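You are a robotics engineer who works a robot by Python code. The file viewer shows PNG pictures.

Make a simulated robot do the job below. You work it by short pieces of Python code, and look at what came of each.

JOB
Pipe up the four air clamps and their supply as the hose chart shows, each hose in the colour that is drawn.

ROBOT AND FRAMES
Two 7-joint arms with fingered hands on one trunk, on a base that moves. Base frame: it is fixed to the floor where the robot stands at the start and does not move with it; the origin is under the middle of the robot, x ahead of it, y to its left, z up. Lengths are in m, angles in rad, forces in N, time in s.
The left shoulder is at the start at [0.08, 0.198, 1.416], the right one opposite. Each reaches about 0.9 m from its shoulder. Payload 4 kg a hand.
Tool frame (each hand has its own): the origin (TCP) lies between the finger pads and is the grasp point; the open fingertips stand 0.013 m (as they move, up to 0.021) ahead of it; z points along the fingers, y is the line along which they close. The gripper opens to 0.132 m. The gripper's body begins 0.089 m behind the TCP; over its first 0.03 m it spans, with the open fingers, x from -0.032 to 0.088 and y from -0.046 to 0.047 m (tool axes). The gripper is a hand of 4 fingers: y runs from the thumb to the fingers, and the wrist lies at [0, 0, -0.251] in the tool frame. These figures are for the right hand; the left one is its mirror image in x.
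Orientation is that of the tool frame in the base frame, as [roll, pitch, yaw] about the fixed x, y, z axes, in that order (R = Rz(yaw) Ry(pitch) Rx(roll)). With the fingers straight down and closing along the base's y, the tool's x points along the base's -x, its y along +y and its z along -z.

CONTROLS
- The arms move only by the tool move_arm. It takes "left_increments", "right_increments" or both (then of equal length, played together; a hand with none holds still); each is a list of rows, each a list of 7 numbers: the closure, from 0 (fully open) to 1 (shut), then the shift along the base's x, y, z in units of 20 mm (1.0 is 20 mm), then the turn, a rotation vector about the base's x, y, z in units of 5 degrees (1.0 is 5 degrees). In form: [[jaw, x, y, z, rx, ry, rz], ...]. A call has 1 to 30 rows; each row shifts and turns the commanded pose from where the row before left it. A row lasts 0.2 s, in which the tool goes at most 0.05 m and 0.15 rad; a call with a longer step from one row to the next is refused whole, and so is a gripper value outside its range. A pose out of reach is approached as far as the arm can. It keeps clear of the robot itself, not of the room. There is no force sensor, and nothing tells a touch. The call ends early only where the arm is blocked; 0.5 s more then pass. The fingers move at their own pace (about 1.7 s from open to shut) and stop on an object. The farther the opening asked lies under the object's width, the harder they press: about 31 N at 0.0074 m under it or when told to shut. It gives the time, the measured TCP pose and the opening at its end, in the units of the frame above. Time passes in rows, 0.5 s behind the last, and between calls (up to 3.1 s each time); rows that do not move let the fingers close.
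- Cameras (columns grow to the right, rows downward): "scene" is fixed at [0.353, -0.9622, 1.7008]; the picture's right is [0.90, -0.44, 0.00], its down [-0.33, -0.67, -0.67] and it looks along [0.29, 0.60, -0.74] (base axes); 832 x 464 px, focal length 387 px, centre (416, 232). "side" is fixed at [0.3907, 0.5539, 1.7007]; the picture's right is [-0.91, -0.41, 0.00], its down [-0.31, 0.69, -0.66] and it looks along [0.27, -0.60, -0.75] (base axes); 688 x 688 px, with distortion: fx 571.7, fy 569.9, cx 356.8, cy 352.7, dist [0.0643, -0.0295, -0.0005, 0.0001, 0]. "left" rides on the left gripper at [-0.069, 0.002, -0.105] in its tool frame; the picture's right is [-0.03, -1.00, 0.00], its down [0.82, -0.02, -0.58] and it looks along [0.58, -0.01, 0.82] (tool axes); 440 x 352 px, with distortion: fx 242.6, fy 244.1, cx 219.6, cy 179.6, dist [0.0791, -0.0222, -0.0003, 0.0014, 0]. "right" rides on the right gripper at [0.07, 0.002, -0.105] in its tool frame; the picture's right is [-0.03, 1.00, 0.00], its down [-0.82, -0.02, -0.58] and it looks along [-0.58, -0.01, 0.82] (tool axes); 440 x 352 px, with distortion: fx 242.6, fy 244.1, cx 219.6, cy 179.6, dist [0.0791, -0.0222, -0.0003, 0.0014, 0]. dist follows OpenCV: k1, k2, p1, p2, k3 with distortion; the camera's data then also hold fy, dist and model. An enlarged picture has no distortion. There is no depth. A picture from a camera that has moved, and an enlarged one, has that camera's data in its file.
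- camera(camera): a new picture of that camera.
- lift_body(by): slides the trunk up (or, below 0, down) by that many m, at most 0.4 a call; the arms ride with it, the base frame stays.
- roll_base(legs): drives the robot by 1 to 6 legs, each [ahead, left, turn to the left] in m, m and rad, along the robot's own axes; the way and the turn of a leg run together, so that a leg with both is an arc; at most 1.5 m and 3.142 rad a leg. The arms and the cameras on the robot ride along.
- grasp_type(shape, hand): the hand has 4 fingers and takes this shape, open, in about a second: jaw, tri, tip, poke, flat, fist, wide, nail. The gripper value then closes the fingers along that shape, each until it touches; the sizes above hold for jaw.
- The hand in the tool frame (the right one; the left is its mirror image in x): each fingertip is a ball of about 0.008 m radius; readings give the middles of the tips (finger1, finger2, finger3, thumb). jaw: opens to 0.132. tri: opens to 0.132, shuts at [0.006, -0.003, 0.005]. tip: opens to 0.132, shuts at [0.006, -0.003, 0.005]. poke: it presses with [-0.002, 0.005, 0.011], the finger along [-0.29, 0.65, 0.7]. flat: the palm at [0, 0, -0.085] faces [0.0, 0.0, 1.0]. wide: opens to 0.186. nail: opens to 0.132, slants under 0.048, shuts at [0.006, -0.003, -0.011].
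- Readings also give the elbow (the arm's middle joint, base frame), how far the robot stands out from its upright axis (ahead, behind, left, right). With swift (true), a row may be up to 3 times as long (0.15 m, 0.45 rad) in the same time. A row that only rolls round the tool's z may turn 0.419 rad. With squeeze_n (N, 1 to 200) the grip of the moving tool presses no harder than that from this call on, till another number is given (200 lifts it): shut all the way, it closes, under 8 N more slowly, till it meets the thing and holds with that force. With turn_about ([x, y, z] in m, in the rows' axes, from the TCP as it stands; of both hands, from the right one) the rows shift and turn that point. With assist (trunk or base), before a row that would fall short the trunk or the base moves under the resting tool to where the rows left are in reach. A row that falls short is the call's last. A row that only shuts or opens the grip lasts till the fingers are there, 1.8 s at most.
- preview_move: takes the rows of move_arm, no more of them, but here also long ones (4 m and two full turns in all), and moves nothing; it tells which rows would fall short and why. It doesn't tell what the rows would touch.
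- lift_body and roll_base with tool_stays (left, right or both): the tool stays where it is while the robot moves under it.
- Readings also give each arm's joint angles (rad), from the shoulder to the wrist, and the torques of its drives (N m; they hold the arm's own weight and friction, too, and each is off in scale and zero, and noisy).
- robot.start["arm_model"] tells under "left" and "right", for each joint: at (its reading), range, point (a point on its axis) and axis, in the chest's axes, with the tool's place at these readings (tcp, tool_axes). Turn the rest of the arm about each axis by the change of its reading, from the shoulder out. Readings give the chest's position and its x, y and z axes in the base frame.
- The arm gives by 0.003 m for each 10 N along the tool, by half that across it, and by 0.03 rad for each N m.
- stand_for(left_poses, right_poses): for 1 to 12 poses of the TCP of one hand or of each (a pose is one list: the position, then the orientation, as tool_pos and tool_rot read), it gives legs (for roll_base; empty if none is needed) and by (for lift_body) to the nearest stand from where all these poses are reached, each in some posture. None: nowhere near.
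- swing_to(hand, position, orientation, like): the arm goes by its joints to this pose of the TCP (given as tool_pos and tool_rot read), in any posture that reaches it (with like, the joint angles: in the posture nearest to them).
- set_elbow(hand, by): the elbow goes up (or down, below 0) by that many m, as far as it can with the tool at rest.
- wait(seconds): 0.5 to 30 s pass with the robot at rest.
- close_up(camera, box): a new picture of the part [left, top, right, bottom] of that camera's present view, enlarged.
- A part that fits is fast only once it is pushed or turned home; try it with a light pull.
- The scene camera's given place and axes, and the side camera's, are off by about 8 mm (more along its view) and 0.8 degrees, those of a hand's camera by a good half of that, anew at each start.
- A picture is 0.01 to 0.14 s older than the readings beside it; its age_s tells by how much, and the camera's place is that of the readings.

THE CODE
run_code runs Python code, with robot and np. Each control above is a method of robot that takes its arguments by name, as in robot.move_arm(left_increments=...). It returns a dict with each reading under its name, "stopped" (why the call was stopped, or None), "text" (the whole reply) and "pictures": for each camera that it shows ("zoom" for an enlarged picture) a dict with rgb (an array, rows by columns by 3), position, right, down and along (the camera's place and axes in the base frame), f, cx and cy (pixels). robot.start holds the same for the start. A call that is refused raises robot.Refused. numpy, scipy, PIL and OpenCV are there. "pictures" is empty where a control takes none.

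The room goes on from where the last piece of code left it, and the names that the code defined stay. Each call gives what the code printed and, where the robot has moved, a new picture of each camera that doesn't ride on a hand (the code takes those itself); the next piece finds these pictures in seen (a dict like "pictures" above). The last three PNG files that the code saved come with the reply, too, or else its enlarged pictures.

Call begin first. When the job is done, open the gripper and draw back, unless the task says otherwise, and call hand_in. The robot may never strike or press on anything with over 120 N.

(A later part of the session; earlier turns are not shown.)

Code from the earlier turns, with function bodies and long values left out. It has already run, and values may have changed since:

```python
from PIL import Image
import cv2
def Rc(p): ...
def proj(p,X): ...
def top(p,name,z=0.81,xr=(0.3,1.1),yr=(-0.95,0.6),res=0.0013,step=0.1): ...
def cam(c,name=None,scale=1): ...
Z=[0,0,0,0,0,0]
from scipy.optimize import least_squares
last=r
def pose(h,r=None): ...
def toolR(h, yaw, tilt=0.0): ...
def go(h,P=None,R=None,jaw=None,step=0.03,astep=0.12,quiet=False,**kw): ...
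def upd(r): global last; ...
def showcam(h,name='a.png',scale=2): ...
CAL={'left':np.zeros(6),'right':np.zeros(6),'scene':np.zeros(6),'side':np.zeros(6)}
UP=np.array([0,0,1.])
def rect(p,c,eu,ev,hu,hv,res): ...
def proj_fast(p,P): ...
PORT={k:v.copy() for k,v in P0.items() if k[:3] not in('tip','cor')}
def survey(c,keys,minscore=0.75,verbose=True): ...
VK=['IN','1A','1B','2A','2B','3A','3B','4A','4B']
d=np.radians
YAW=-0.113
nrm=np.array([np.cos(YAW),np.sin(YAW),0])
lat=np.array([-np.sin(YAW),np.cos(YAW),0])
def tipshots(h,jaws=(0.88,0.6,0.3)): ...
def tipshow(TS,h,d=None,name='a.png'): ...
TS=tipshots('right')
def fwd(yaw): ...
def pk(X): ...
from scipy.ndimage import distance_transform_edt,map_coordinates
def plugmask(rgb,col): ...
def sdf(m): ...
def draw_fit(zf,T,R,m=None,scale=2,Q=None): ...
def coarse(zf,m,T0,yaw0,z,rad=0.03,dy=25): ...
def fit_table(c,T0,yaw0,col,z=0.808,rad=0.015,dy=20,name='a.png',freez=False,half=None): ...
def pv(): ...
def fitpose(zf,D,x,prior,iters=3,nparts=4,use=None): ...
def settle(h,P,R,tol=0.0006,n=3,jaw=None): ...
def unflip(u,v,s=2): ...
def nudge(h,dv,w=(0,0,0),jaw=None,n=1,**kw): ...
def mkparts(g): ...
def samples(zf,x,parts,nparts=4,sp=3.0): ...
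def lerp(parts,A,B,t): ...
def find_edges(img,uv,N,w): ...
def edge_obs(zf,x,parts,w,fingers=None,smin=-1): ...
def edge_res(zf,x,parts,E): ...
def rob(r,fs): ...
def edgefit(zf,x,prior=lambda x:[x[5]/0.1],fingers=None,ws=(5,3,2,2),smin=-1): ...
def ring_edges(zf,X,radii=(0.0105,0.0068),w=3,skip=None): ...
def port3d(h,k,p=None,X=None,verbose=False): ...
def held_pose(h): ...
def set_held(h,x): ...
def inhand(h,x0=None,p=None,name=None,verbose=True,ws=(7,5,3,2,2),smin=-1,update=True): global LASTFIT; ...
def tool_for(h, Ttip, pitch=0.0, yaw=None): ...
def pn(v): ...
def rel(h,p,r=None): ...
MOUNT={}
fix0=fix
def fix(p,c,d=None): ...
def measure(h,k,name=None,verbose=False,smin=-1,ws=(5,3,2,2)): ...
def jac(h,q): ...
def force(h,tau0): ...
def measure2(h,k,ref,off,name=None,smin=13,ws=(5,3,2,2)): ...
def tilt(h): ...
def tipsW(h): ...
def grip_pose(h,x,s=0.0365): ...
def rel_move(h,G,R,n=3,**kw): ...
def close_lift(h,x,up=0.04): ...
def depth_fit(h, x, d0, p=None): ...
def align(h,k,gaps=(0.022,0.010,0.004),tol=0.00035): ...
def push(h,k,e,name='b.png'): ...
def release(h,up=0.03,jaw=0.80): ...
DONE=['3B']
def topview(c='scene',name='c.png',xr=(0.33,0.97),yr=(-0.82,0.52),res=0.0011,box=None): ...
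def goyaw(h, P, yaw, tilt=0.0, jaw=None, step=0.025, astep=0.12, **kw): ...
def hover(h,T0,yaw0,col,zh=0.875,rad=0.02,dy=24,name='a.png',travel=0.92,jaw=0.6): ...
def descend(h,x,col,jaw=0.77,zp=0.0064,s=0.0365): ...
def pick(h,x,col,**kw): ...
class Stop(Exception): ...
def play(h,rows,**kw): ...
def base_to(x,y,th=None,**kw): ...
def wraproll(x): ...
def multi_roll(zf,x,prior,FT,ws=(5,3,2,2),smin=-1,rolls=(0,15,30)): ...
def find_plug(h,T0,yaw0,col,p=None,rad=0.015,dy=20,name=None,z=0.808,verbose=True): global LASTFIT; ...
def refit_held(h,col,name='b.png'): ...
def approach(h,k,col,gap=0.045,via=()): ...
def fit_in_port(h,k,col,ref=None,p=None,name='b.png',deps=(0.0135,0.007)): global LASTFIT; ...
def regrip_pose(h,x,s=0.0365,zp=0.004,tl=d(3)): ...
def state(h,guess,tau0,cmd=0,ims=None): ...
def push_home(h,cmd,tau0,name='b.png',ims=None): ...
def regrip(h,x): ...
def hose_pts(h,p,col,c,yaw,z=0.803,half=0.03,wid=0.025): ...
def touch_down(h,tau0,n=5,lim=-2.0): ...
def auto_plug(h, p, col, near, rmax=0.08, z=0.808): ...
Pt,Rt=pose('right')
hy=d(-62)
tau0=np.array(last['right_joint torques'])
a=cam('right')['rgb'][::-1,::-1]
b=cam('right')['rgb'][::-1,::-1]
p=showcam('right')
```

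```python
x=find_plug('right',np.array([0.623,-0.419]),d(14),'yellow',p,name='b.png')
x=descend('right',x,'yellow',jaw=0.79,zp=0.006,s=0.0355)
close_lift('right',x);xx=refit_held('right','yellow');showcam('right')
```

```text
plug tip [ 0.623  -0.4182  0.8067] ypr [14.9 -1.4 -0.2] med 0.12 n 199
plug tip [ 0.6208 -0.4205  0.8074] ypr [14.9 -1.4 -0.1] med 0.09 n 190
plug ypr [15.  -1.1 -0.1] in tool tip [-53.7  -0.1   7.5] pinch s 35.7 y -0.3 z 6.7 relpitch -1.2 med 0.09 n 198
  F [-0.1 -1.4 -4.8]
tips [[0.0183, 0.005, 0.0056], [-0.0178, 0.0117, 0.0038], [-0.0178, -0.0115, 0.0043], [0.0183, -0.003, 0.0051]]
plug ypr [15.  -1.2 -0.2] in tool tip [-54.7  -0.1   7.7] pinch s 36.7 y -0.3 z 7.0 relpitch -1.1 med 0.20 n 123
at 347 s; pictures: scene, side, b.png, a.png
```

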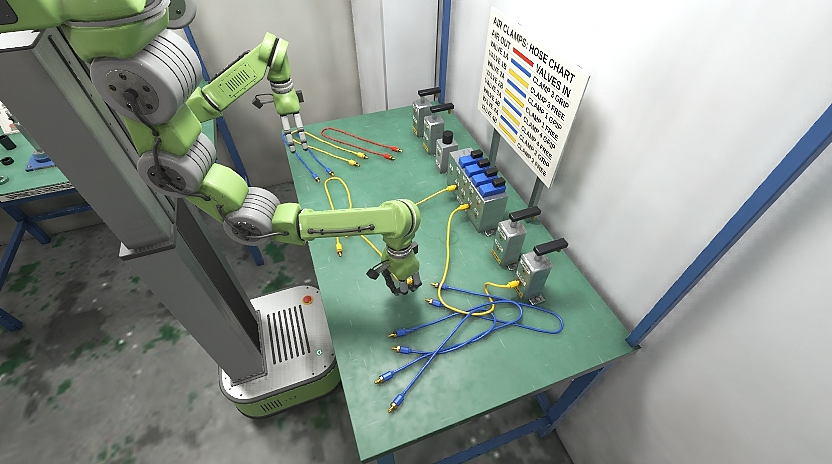

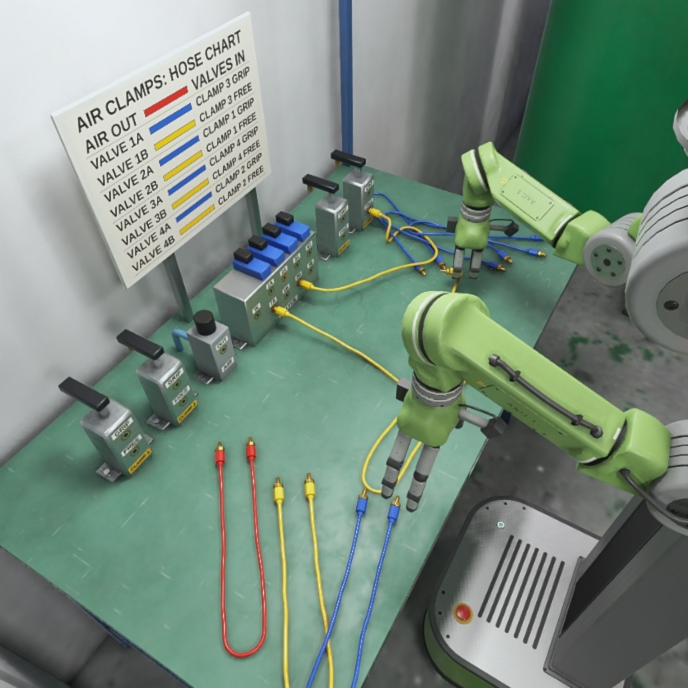

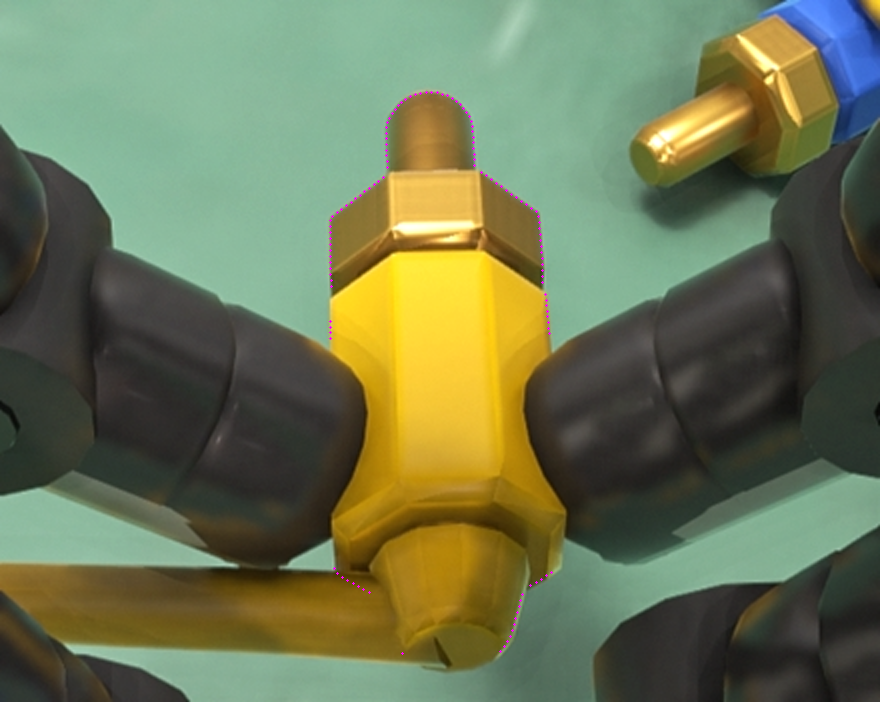

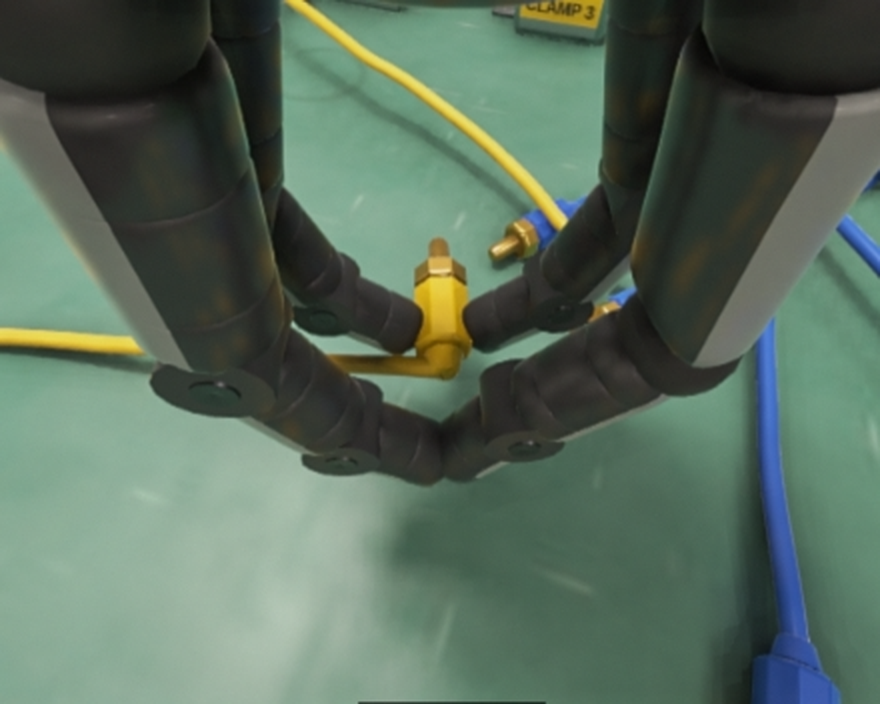

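```python
def push(h,k,e,name='b.png'):
    tau0=np.array(last[h+'_joint torques']);ims=[]
    nudge(h,(0.005-e@nrm)*nrm-(e@lat)*lat-e[2]*UP,n=4);upd(robot.wait(seconds=0.5))
    x,dep,F,good=state(h,0.004,tau0,0.005,ims)
    if not good or dep<0.0025 or F@nrm>7:
        print('not entering');Image.fromarray(ims[0]).save(name);return False
    return push_home(h,0.005,tau0,name,ims)
def finish(h,k,col,e,ref=None):
    ok=push(h,k,e)
    if ok:
        release(h);x,dep=fit_in_port(h,k,col,ref,name='c.png')
        if dep>0.0124 and LASTFIT['med']<0.35: DONE.append(k)
        else: print('CHECK',k)
    showcam(h);return ok
go('right',np.array([0.60,-0.42,0.875]),toolR('right',d(5)),step=0.015)
base_to(0.275,-0.065)
x,X,e=approach('right','C3F','yellow')
showcam('right')
```

```text
right at [ 0.5999 -0.4213  0.8743] err [-0.1 -1.3 -0.7] rot err [ 0.4186  0.2088 -0.0966] q [0.321, -0.117, 0.567, 1.292, 2.384, 2.18, 0.295]
base [0.2773, -0.0615, -0.1] L [0.5714, 0.1237, 1.0008] R [0.695, -0.429, 0.8736]
right at [ 0.7697 -0.4305  0.8561] err [-0.9108 -0.8986  1.5971] rot err [ 0.0005  0.2917 -0.0182] q [0.253, 0.18, 0.38, 1.075, 2.496, 1.977, 0.679]
plug ypr [-6.  -0.2 -0.1] in tool tip [-54.1  -0.    7.2] pinch s 36.1 y -0.4 z 6.4 relpitch -1.3 med 0.16 n 130
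C3F tip-port [-45.87  -0.8   -0.57] yaw 0.4 pitch -0.1 | pinch s 36.2 y -0.4 z 6.5 med 0.15 n 130 | port [-0.1  -0.07  2.57] [95, 96]
C3F tip-port [-23.31   0.52  -0.04] yaw 0.3 pitch -0.4 | pinch s 35.9 y -0.4 z 6.1 med 0.21 n 127 | port [0.37 1.07 1.27] [95, 96]
C3F tip-port [-9.16 -0.32 -0.06] yaw 0.4 pitch 0.2 | pinch s 36.2 y -0.4 z 6.5 med 0.20 n 132 | port [ 0.31 -0.22  2.22] [75, 93]
C3F tip-port [-4.77 -0.39  0.07] yaw 0.3 pitch 0.4 | pinch s 36.2 y -0.4 z 6.5 med 0.20 n 132 | port [0.02 0.9  0.31] [73, 78]
C3F tip-port [-3.26  0.23  0.19] yaw 0.3 pitch 0.4 | pinch s 36.2 y -0.4 z 6.5 med 0.22 n 133 | port [-0.73 -0.24  2.7 ] [71, 77]
at 359 s; pictures: scene, side, b.png, a.png
```

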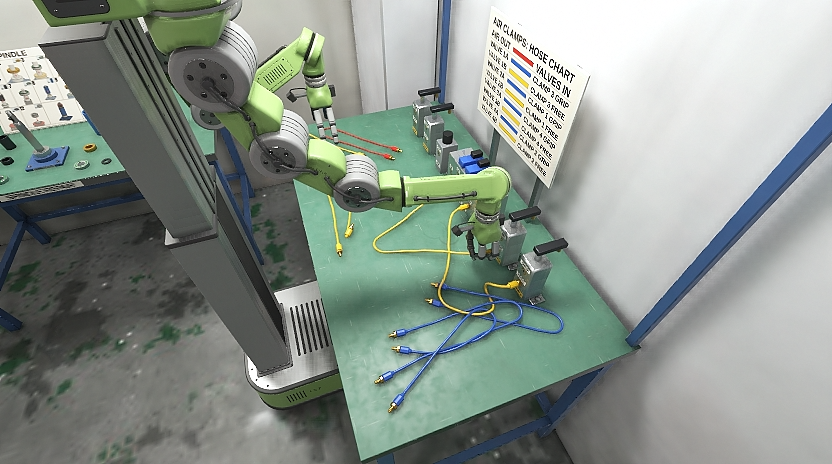

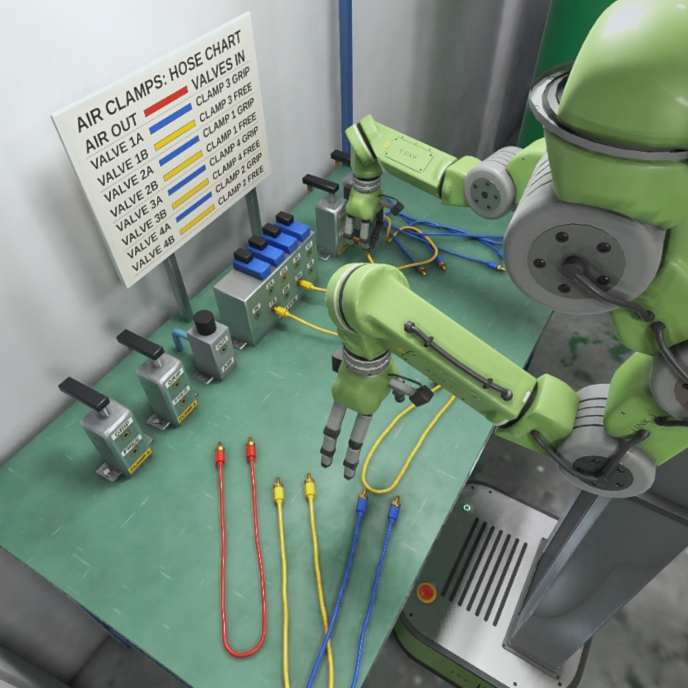

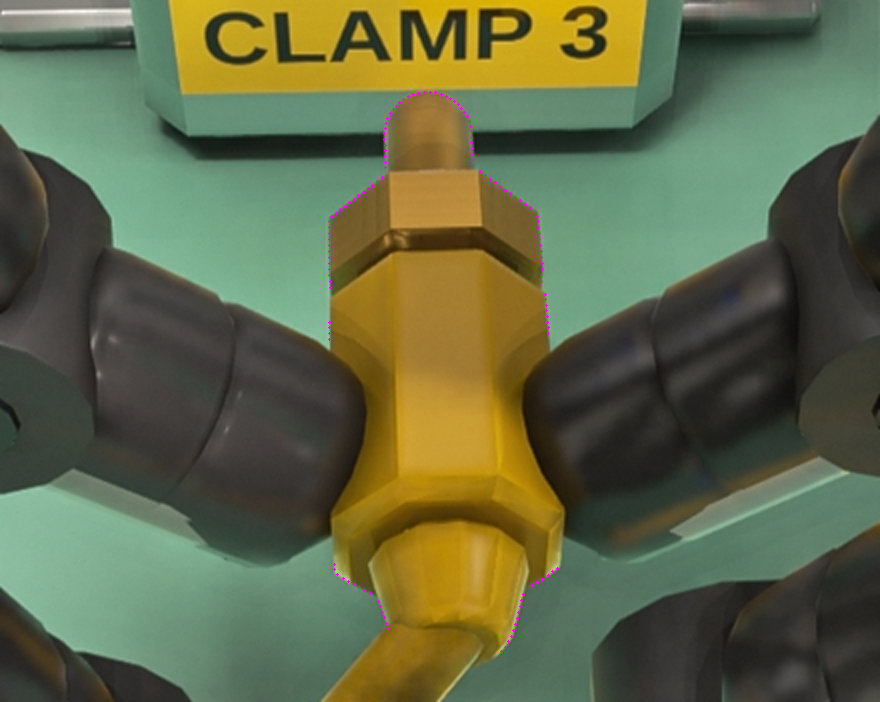

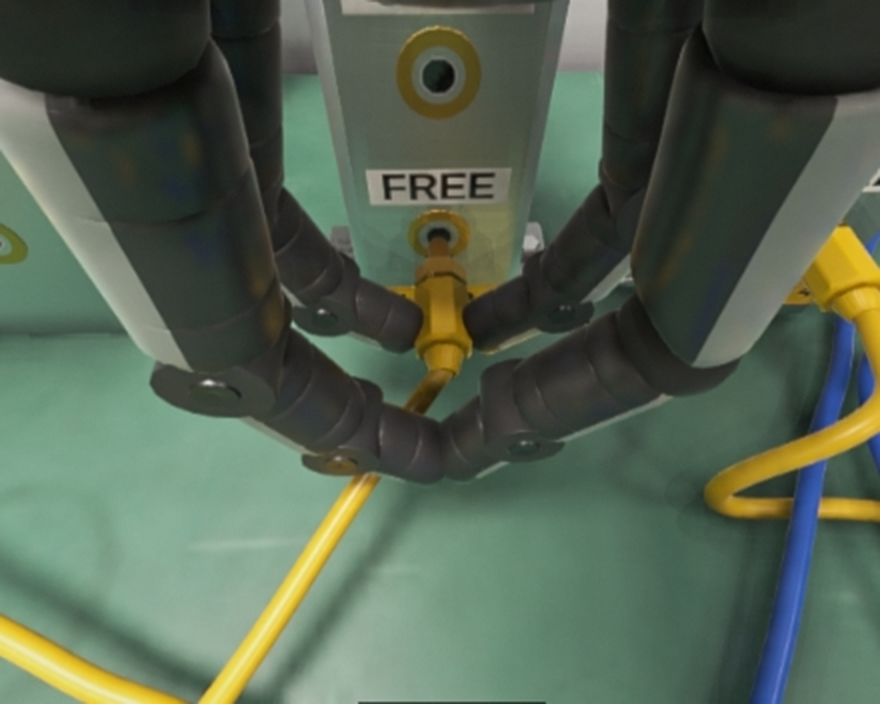

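```python
finish('right','C3F','yellow',e,'C3G');print(DONE)
```

```text
cmd 5.0 depth 2.85 (sc 0.30) F [ 2.5 -0.1  0.4] yaw 0.5 pitch 0.4 pinch s 36.0 z 6.4 med 0.12 n 91 
  cmd 16.0 depth 8.23 (sc 0.30) F [13.5  0.4 -1.3] yaw 0.1 pitch 1.7 pinch s 35.3 z 6.2 med 0.15 n 95 
  cmd 19.0 depth 8.87 (sc 0.30) F [17.2  1.  -1.7] yaw -0.1 pitch 1.8 pinch s 35.1 z 6.1 med 0.16 n 95 
  cmd 22.0 depth 13.06 (sc 0.30) F [15.7  0.  -1.7] yaw -0.1 pitch 0.5 pinch s 35.0 z 5.9 med 0.13 n 96 
  cmd 11.0 depth 13.18 (sc 0.30) F [-4.5 -0.7  1.8] yaw 0.1 pitch -0.7 pinch s 35.8 z 5.8 med 0.17 n 90 
C3F in port [12.74 -0.07  1.01] yaw -0.5 pitch 1.0 roll -0.2 depth 13.73 sc 0.30 med 0.10 n 123
['3B', 'C4F', '1B', 'C3F']
at 373 s; pictures: scene, side, b.png, c.png, a.png
```

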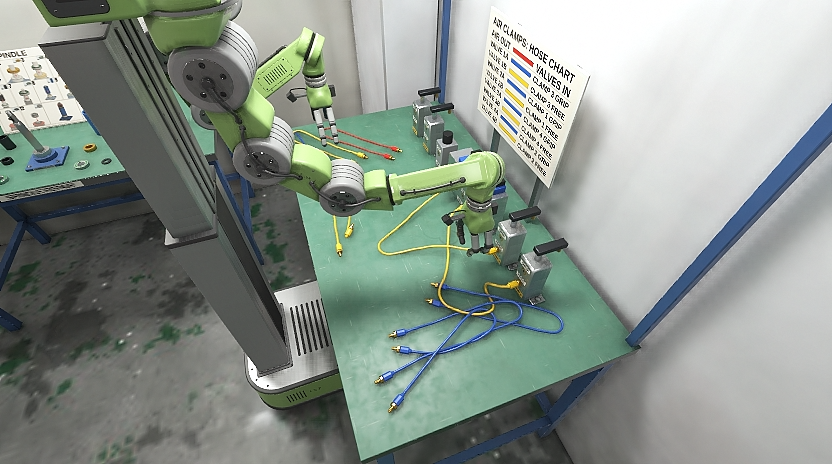

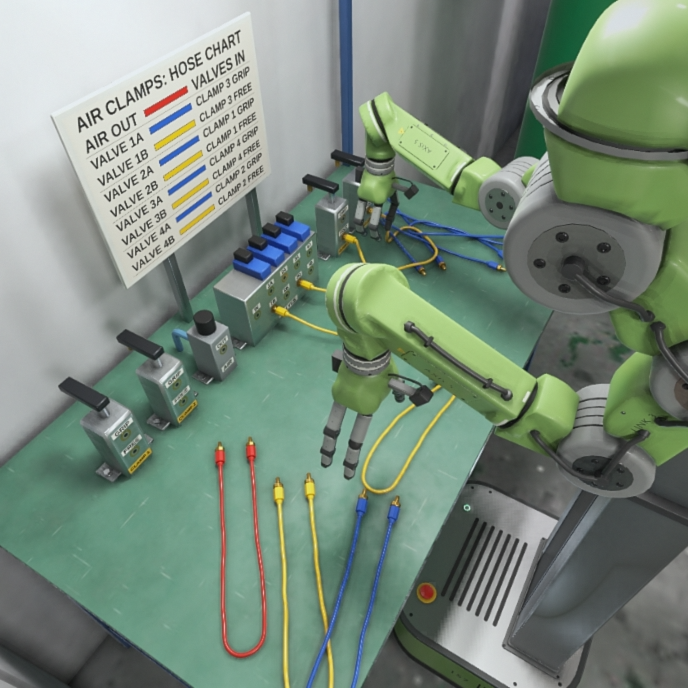

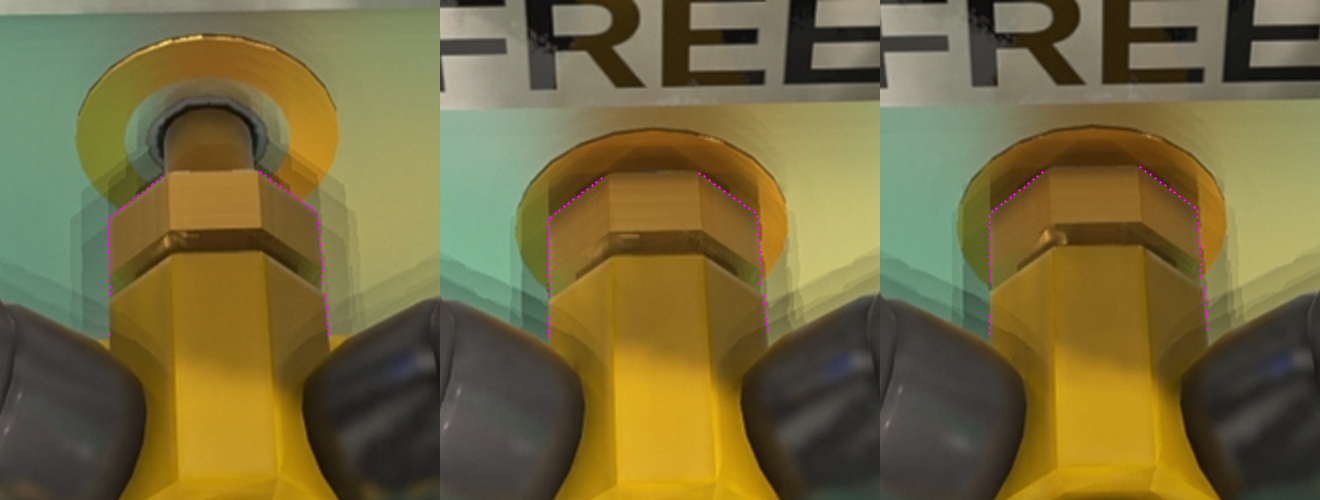

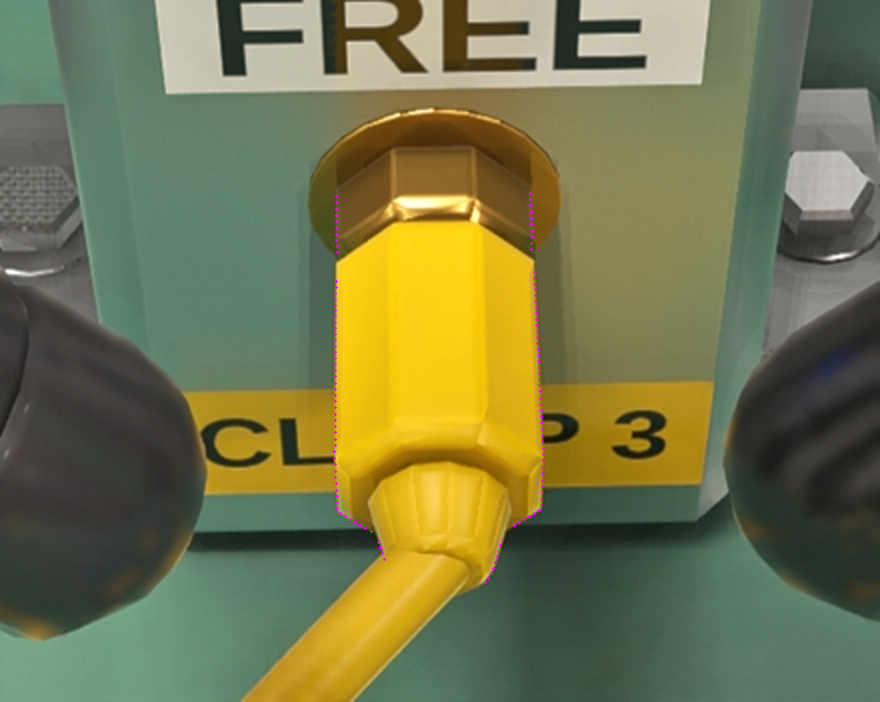

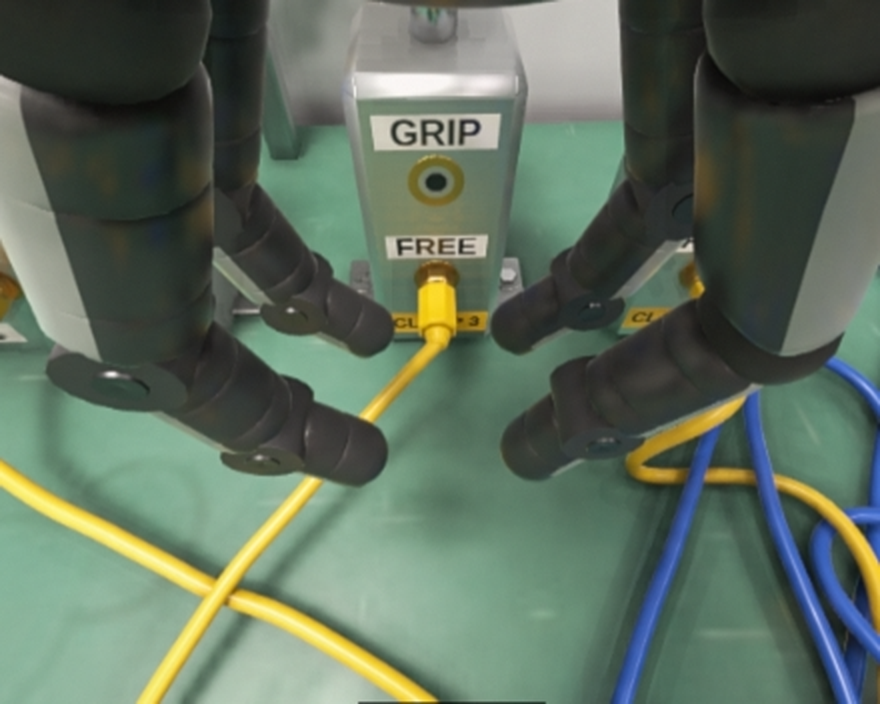

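```python
go('right',np.array([0.70,-0.45,0.96]),toolR('right',YAW),jaw=0.6)
go('left',np.array([0.66,0.06,0.98]),toolR('left',YAW,d(10)),jaw=0.0)
OBSL=[]
for P,yw,tl in [((0.76,0.02,0.92),-35,15),((0.78,-0.10,0.92),-15,15),((0.78,0.05,0.90),0,10),((0.76,0.12,0.91),10,20),((0.80,0.20,0.90),-25,10)]:
    go('left',np.array(P),toolR('left',YAW+d(yw),d(tl)));upd(robot.wait(seconds=0.5))
    o=survey('left',['C1G','C1F','C2G','C2F','OUT','IN','1A','2A','2B','3A','4A'],verbose=False)
    for q in o: q['tool']=pose('left')
    OBSL+=o;print([q['k'] for q in o])
go('left',np.array([0.72,0.02,0.90]),toolR('left',YAW));upd(robot.wait(seconds=0.5))
TSL=tipshots('left');tipshow(TSL,'left',np.zeros(6),'a.png')
```

```text
right at [ 0.6978 -0.4514  0.9607] err [-2.2 -1.4  0.7] rot err [-0.0668 -0.2806 -0.3205] q [0.361, -0.152, 0.813, 1.281, 2.143, 2.519, 0.223]
left at [0.662  0.0583 0.9802] err [ 2.  -1.7  0.2] rot err [0.039  0.1417 0.1759] q [-0.138, -0.579, 0.698, 1.97, 2.149, 2.48, 0.726]
left at [0.7597 0.0208 0.9211] err [-0.3  0.8  1.1] rot err [-0.1152  0.0864  0.0111] q [-0.07, -0.241, 0.496, 1.66, 2.574, 2.082, 0.349]
['C2F', 'OUT', 'IN', '1A', '2A', '2B', '3A']
left at [ 0.7803 -0.0991  0.9188] err [ 0.3  0.9 -1.2] rot err [ 0.0237 -0.3298 -0.2019] q [-0.426, -0.026, 0.405, 1.511, 2.445, 1.986, 1.061]
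['IN', '1A', '2A', '2B', '3A']
left at [0.7791 0.0493 0.9008] err [-0.9 -0.7  0.8] rot err [ 0.0758  0.3681 -0.1088] q [-0.087, -0.133, 0.436, 1.56, 2.414, 2.093, 0.934]
['C2G', 'C2F', 'OUT']
left at [0.7612 0.1196 0.9087] err [ 1.2 -0.4 -1.3] rot err [-0.3008 -0.0147 -0.1401] q [0.075, -0.332, 0.403, 1.808, 2.527, 1.855, 1.07]
['C1G', 'C1F', 'C2G', 'C2F']
left at [0.8011 0.2005 0.9006] err [1.1 0.5 0.6] rot err [-0.5821 -0.3467 -0.0955] q [0.365, -0.059, 0.471, 1.421, 2.559, 2.107, 0.065]
['C2G', 'C2F', 'OUT']
left at [0.7199 0.0202 0.8995] err [-0.1  0.2 -0.5] rot err [0.3946 0.1284 0.0567] q [-0.194, -0.187, 0.501, 1.552, 2.236, 2.384, 0.859]
at 397 s; pictures: scene, side, a.png
```

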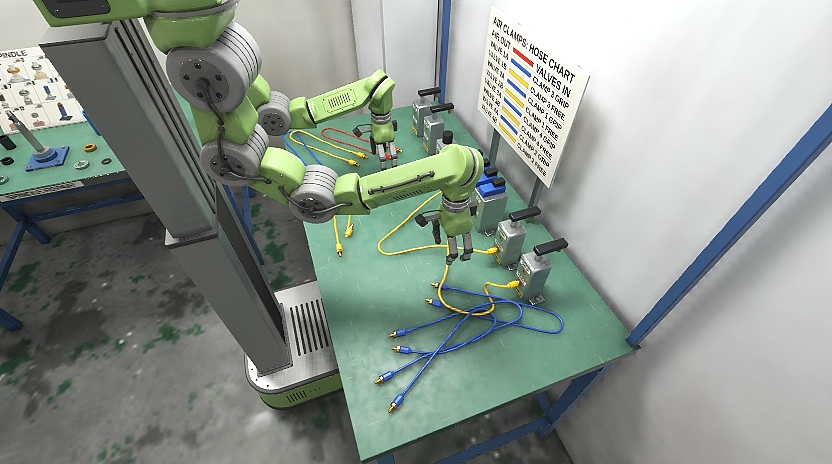

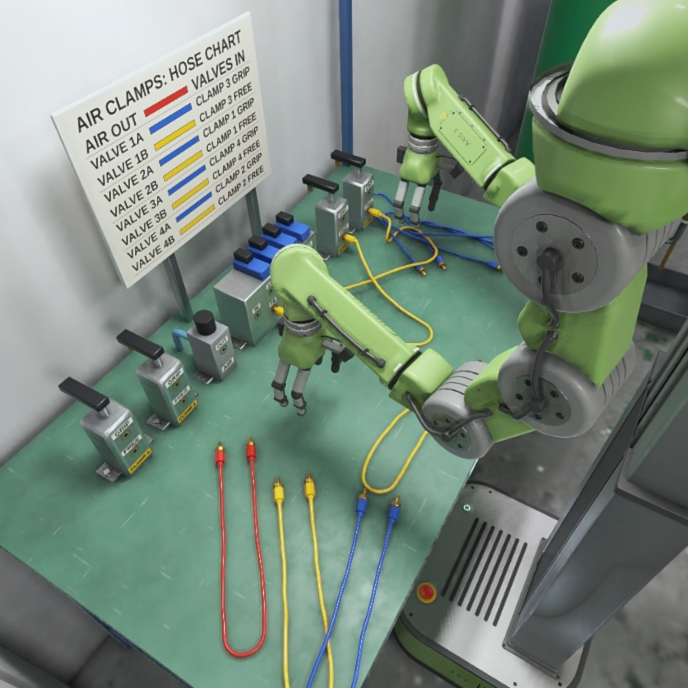

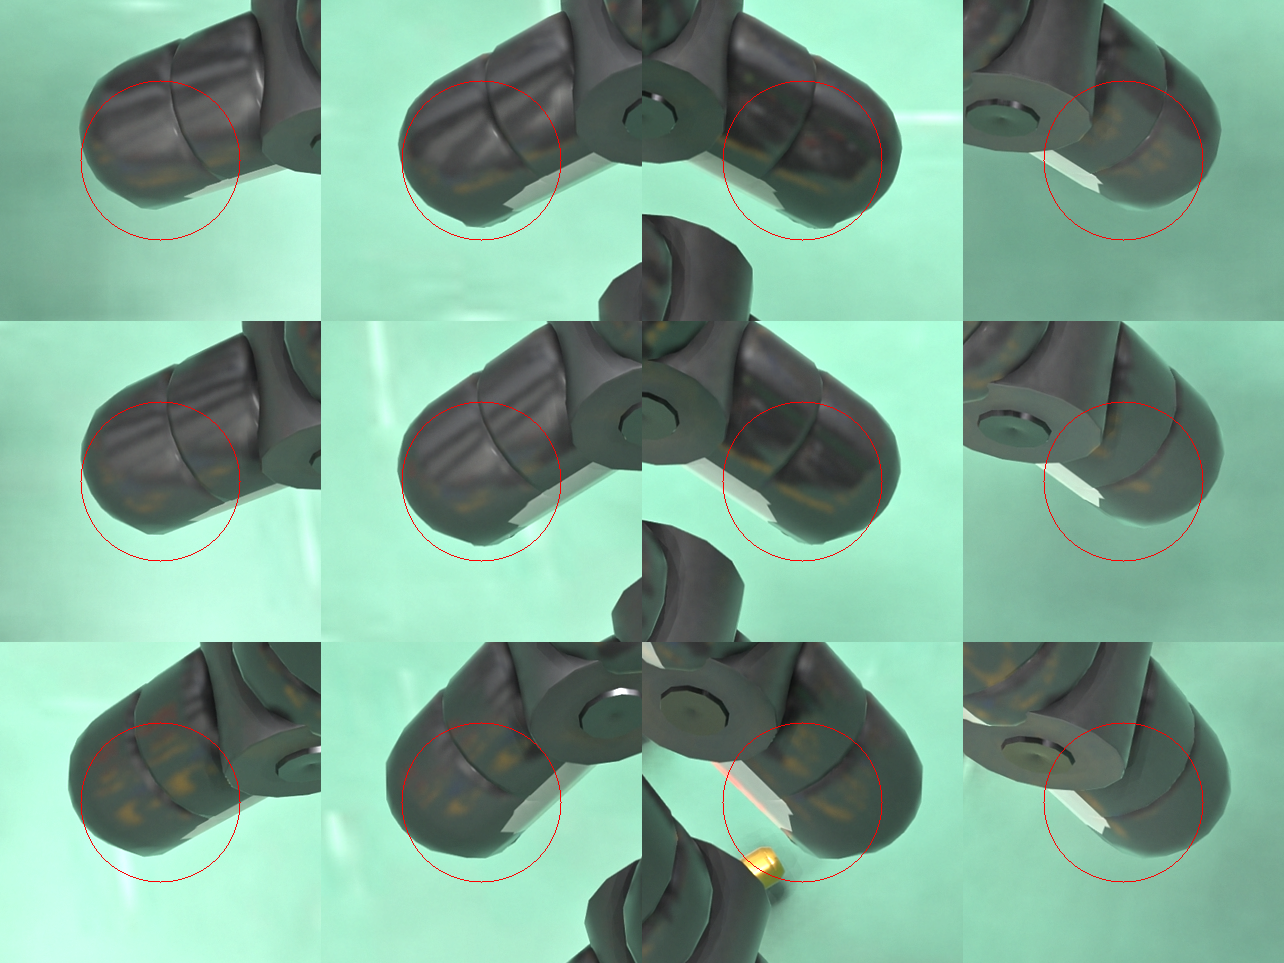

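```python
def tip_obs(TS,h,dd):
    out=[]
    for o in TS:
        z=fix0(o['z'],h,dd);X=o['X'];v=X-z['position'];v/=np.linalg.norm(v)
        eu=-np.array(z['right']);eu=eu-v*(eu@v);eu/=np.linalg.norm(eu);ev=np.cross(v,eu)
        im,us,vs=rect(z,X,eu,ev,0.016,0.016,0.0001);gch=cv2.GaussianBlur(im[...,1].astype(np.float32),(0,0),1.5)
        sgn=1 if (X-o['Pt'])@eu<0 else -1
        pts=[]
        for a in np.radians(np.arange(-25,96,5)):
            dv=np.array([sgn*np.cos(a),np.sin(a)]);rr=np.arange(30,135);q=160+rr[:,None]*dv
            pr=map_coordinates(gch,[q[:,1],q[:,0]],order=1);k=np.argmax(pr[4:]-pr[:-4])+2;pts.append(rr[k]*dv*0.0001)
        pts=np.array(pts);s=least_squares(lambda c:(np.linalg.norm(pts-c,axis=1)-0.008)*1000,[0,0],loss='cauchy',f_scale=0.3,x_scale=1e-3)
        out.append((o,proj(z,X+eu*s.x[0]+ev*s.x[1]),s.x))
    return out
tr=tip_obs(TS,'right',CAL['right']);print('right resid',np.mean([t[2] for t in tr],0)*1000,[np.round(t[2]*1000,1) for t in tr])
tl_=tip_obs(TSL,'left',np.zeros(6))
def fit_mount(h,tips,obs):
    o0=tips[0][0];vw=sorted({o['view'] for o in obs});ks=sorted({o['k'] for o in obs})
    def f(y):
        dd=y[:6];res=[dd[:3]/0.005,dd[3:]/0.008]
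        for o,uv,_ in tips:
            z=fix0(o['z'],h,dd);res.append((proj(z,o['X'])-uv)/z['f']*0.13/0.0005)
        for i,k in enumerate(ks):
            e=y[6+3*i:9+3*i];res.append(np.array([e@nrm/0.0005,e@lat/(0.0005 if k in VK[1:] else 0.005),e[2]/0.0003]))
        b=6+3*len(ks)
        for i,v in enumerate(vw): res+=[y[b+6*i:b+6*i+3]/0.0015,y[b+6*i+3:b+6*i+6]/0.002]
        for o in obs:
            i=vw.index(o['view']);j=ks.index(o['k']);z=fix0(o['z'],h,dd+y[b+6*i:b+6*i+6])
            res.append((proj_fast(z,(PORT[o['k']]+y[6+3*j:9+3*j])[None])[0]-o['uv'])/z['f']*0.25/0.00015)
        return np.concatenate(res)
    s=least_squares(f,np.zeros(6+3*len(ks)+6*len(vw)),x_scale=1e-3,loss='soft_l1',f_scale=3)
    sd=np.sqrt(np.diag(np.linalg.inv(s.jac.T@s.jac)))
    print(s.x[:6]*1000,sd[:6]*1000,'rms',np.sqrt(np.mean(s.fun**2)))
    return s.x[:6],{k:PORT[k]+s.x[6+3*i:9+3*i] for i,k in enumerate(ks)}
ddl,PL=fit_mount('left',tl_,OBSL)
for k in PL: print(k,pn(PL[k]-PORT[k]))
CAL['left']=ddl
o=TSL[0];zf=fix0(o['z'],'left');MOUNT['left']=(o['Rt'].T@(zf['position']-o['Pt']),Rc(zf)@o['Rt']);print(MOUNT['left'])
for k in PL:
    if k not in VK[1:]: PORT[k]=PL[k]
tipshow(TSL,'left',ddl,'a.png')
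```

```text
right resid [-0.0001 -0.3542] [array([-0.7, -0. ]), array([ 0.1, -0.5]), array([ 0.6, -0.9]), array([0.5, 0.3]), array([-0. , -0.5]), array([ 0. , -0.6]), array([ 0.6, -0.8]), array([-0.5,  0.5]), array([-0.7, -0.1]), array([-0.5, -0.3]), array([ 0.5, -1.4]), array([0.2, 0.1])]
[ 0.1631 -2.6032 -6.2018  3.3285 -5.5997 -7.2297] [0.4387 0.4674 0.4799 3.03   2.7459 1.4071] rms 0.5004500201675331
1A [-0.09 -0.06 -0.  ]
2A [ 0.06  0.04 -0.  ]
2B [ 0.17 -0.03  0.12]
3A [0.14 0.1  0.  ]
C1F [-0.06 -1.57 -0.05]
C1G [ 0.04 -2.71  0.02]
C2F [-0.43 -0.8  -0.12]
C2G [ 0.06 -0.99 -0.1 ]
IN [ 0.   -0.26  0.02]
OUT [-0.06 -0.58 -0.07]
(array([-0.0746,  0.0008, -0.109 ]), array([[-0.0231, -0.9997, -0.0099],
       [ 0.8147, -0.0131, -0.5798],
       [ 0.5795, -0.0215,  0.8147]]))
at 397 s; pictures: a.png
```

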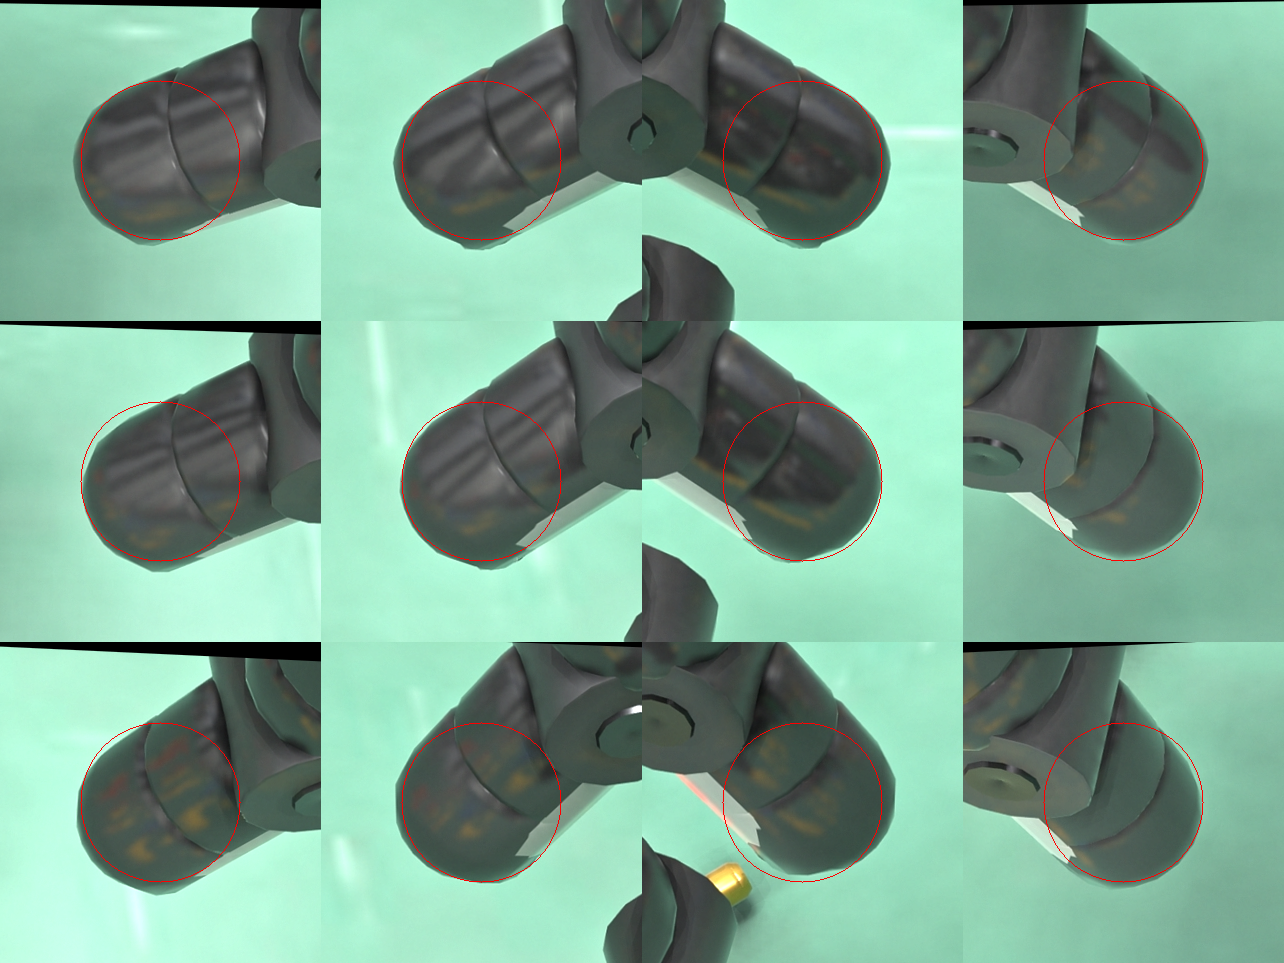

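```python
go('left',np.array([0.72,0.02,0.95]),toolR('left',YAW),jaw=0.5)
base_to(0.12,-0.16)
go('left',np.array([0.50,-0.14,0.93]),toolR('left',d(-60)));upd(robot.wait(seconds=0.5))
p=showcam('left')
top(fix(p,'left'),'c.png',z=0.808,xr=(0.40,0.66),yr=(-0.32,-0.04),res=0.0004,step=0.02)
```

```text
left at [0.7205 0.021  0.9519] err [0.5 1.  1.9] rot err [ 0.1917 -0.137   0.0575] q [-0.19, -0.255, 0.693, 1.55, 2.049, 2.628, 0.665]
base [0.1209, -0.1614, -0.11] L [0.561, -0.0773, 0.9511] R [0.5387, -0.5504, 0.9612]
left at [ 0.5013 -0.1399  0.9295] err [ 1.3  0.1 -0.5] rot err [ 0.1029 -0.1783 -0.046 ] q [-0.428, -0.4, 0.744, 1.576, 2.169, 2.48, 0.086]
at 402 s; pictures: scene, side, a.png, c.png
```

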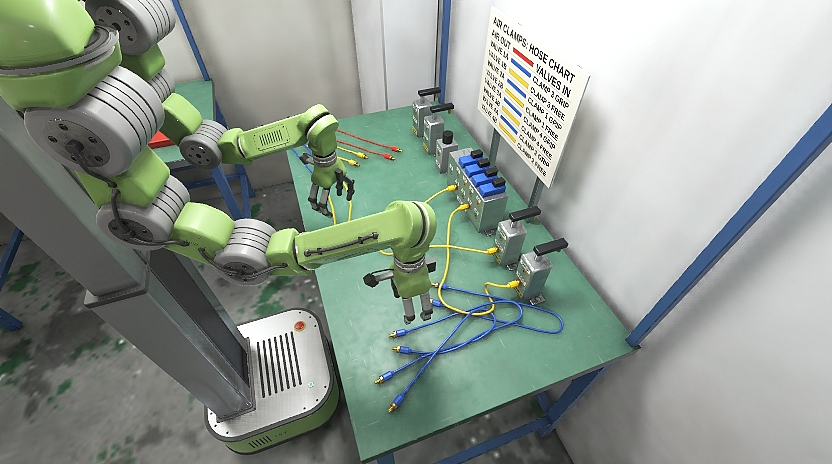

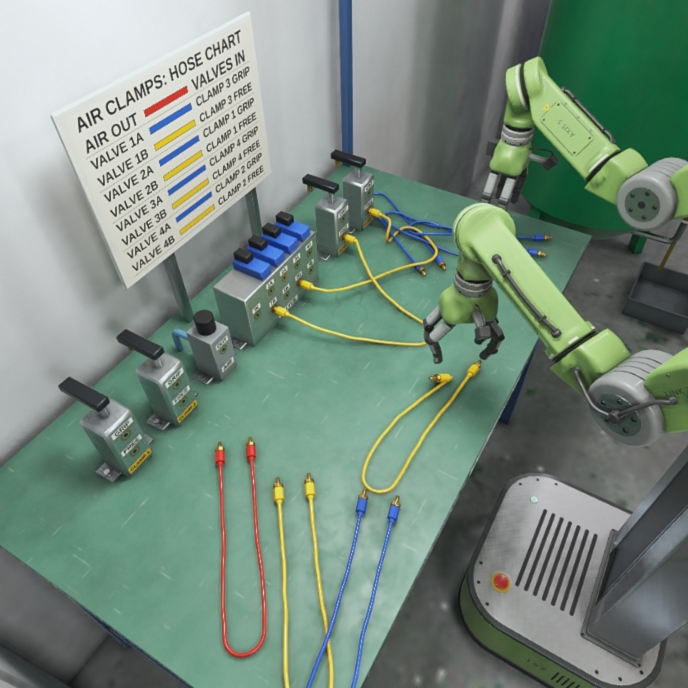

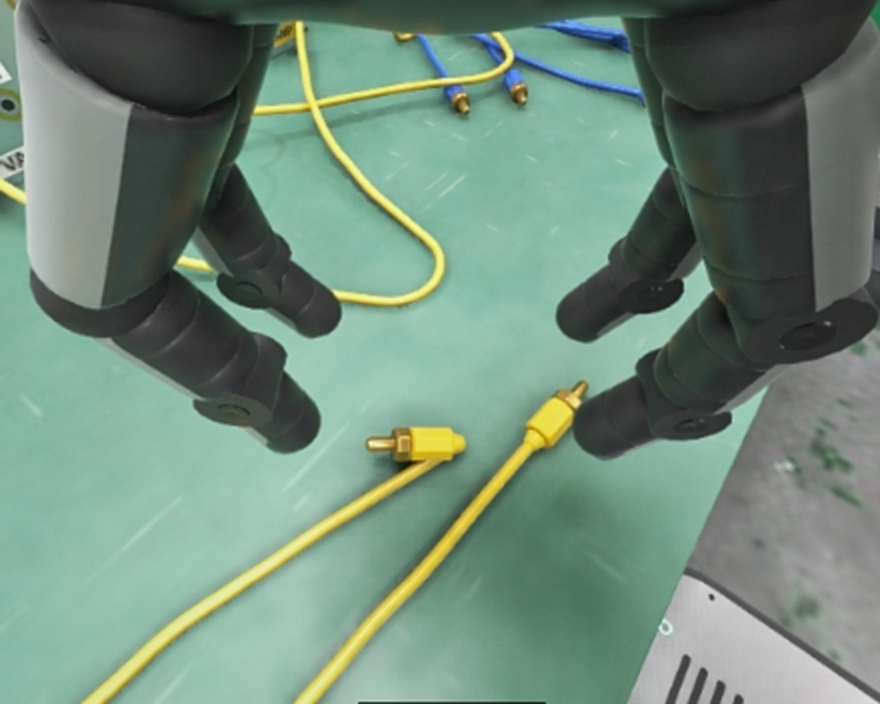

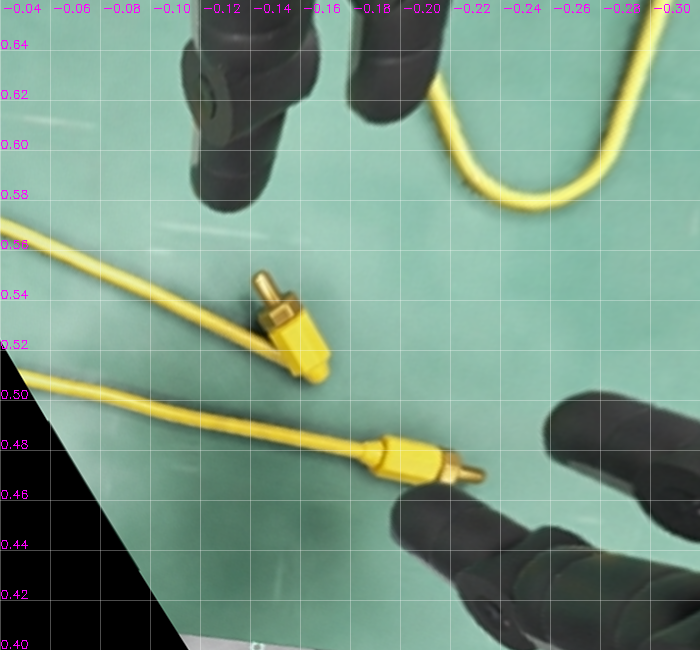

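```python
def swing(h,x,dyaw,col,jaw=0.86,s=0.006):
    f_=fwd(x[3]);G=x[:3]-s*f_+0.018*f_;R=toolR(h,x[3])
    goyaw(h,np.r_[G[:2],0.88],x[3],jaw=0.6)
    go(h,np.r_[G[:2]-0.04*f_[:2],0.85],R,quiet=True);upd(robot.wait(seconds=0.5))
    x=find_plug(h,x[:2],x[3],col,rad=0.008,dy=8,name='b.png')
    f_=fwd(x[3]);G=x[:3]-s*f_+0.018*f_;R=toolR(h,x[3]);cone=x[:3]-0.05*f_
    rel_move(h,np.r_[G[:2],0.835],R,n=4,jaw=jaw);tau0=np.array(last[h+'_joint torques'])
    nudge(h,-0.019*UP,n=5);upd(robot.wait(seconds=0.5));print('F',np.round(force(h,tau0),1),pose(h)[0])
    a=cam(h)['rgb'][::-1,::-1]
    Pt,_=pose(h);n=int(abs(dyaw)/0.09)+1;ta=cone-Pt;ta[2]=0
    play(h,[[jaw,0,0,0,0,0,np.degrees(dyaw)/n/5]]*n,turn_about=[float(v) for v in ta]);upd(robot.wait(seconds=0.5))
    b=cam(h)['rgb'][::-1,::-1]
    nudge(h,0.025*UP,n=4)
    Image.fromarray(np.hstack([a,b])).resize((1320,528),Image.LANCZOS).save('c.png')
    return cone+0.05*fwd(x[3]+dyaw*0.93),x[3]+dyaw*0.93
x=find_plug('left',np.array([0.551,-0.143]),d(30),'yellow',p,name='b.png')
T0,y0=swing('left',x,d(-105),'yellow')
x=hover('left',T0[:2],y0,'yellow',travel=0.87,zh=0.865)
```

```text
plug tip [ 0.5517 -0.1429  0.8072] ypr [30.2 -1.1 25.5] med 0.49 n 231
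left at [ 0.5622 -0.1365  0.8807] err [0.1793 0.3773 0.7   ] rot err [-0.0582  0.0323  0.1945] q [-0.337, -0.056, 0.335, 1.545, 2.307, 2.293, 1.707]
plug tip [ 0.5483 -0.1358  0.8152] ypr [38.9  9.9 19.7] med 0.33 n 238
F [ 1.1 -0.7 -4.1] [ 0.558  -0.129   0.8176]
left at [ 0.5043 -0.1591  0.8704] err [ 0.1118 -0.4601  0.4   ] rot err [ 0.322   0.0216 -0.0602] q [-0.475, -0.232, 0.438, 1.585, 2.33, 2.25, 0.318]
plug tip [ 0.5276 -0.2134  0.8047] ypr [-31.6  -0.6  10.8] med 0.20 n 210
at 419 s; pictures: scene, side, c.png, a.png, b.png
```

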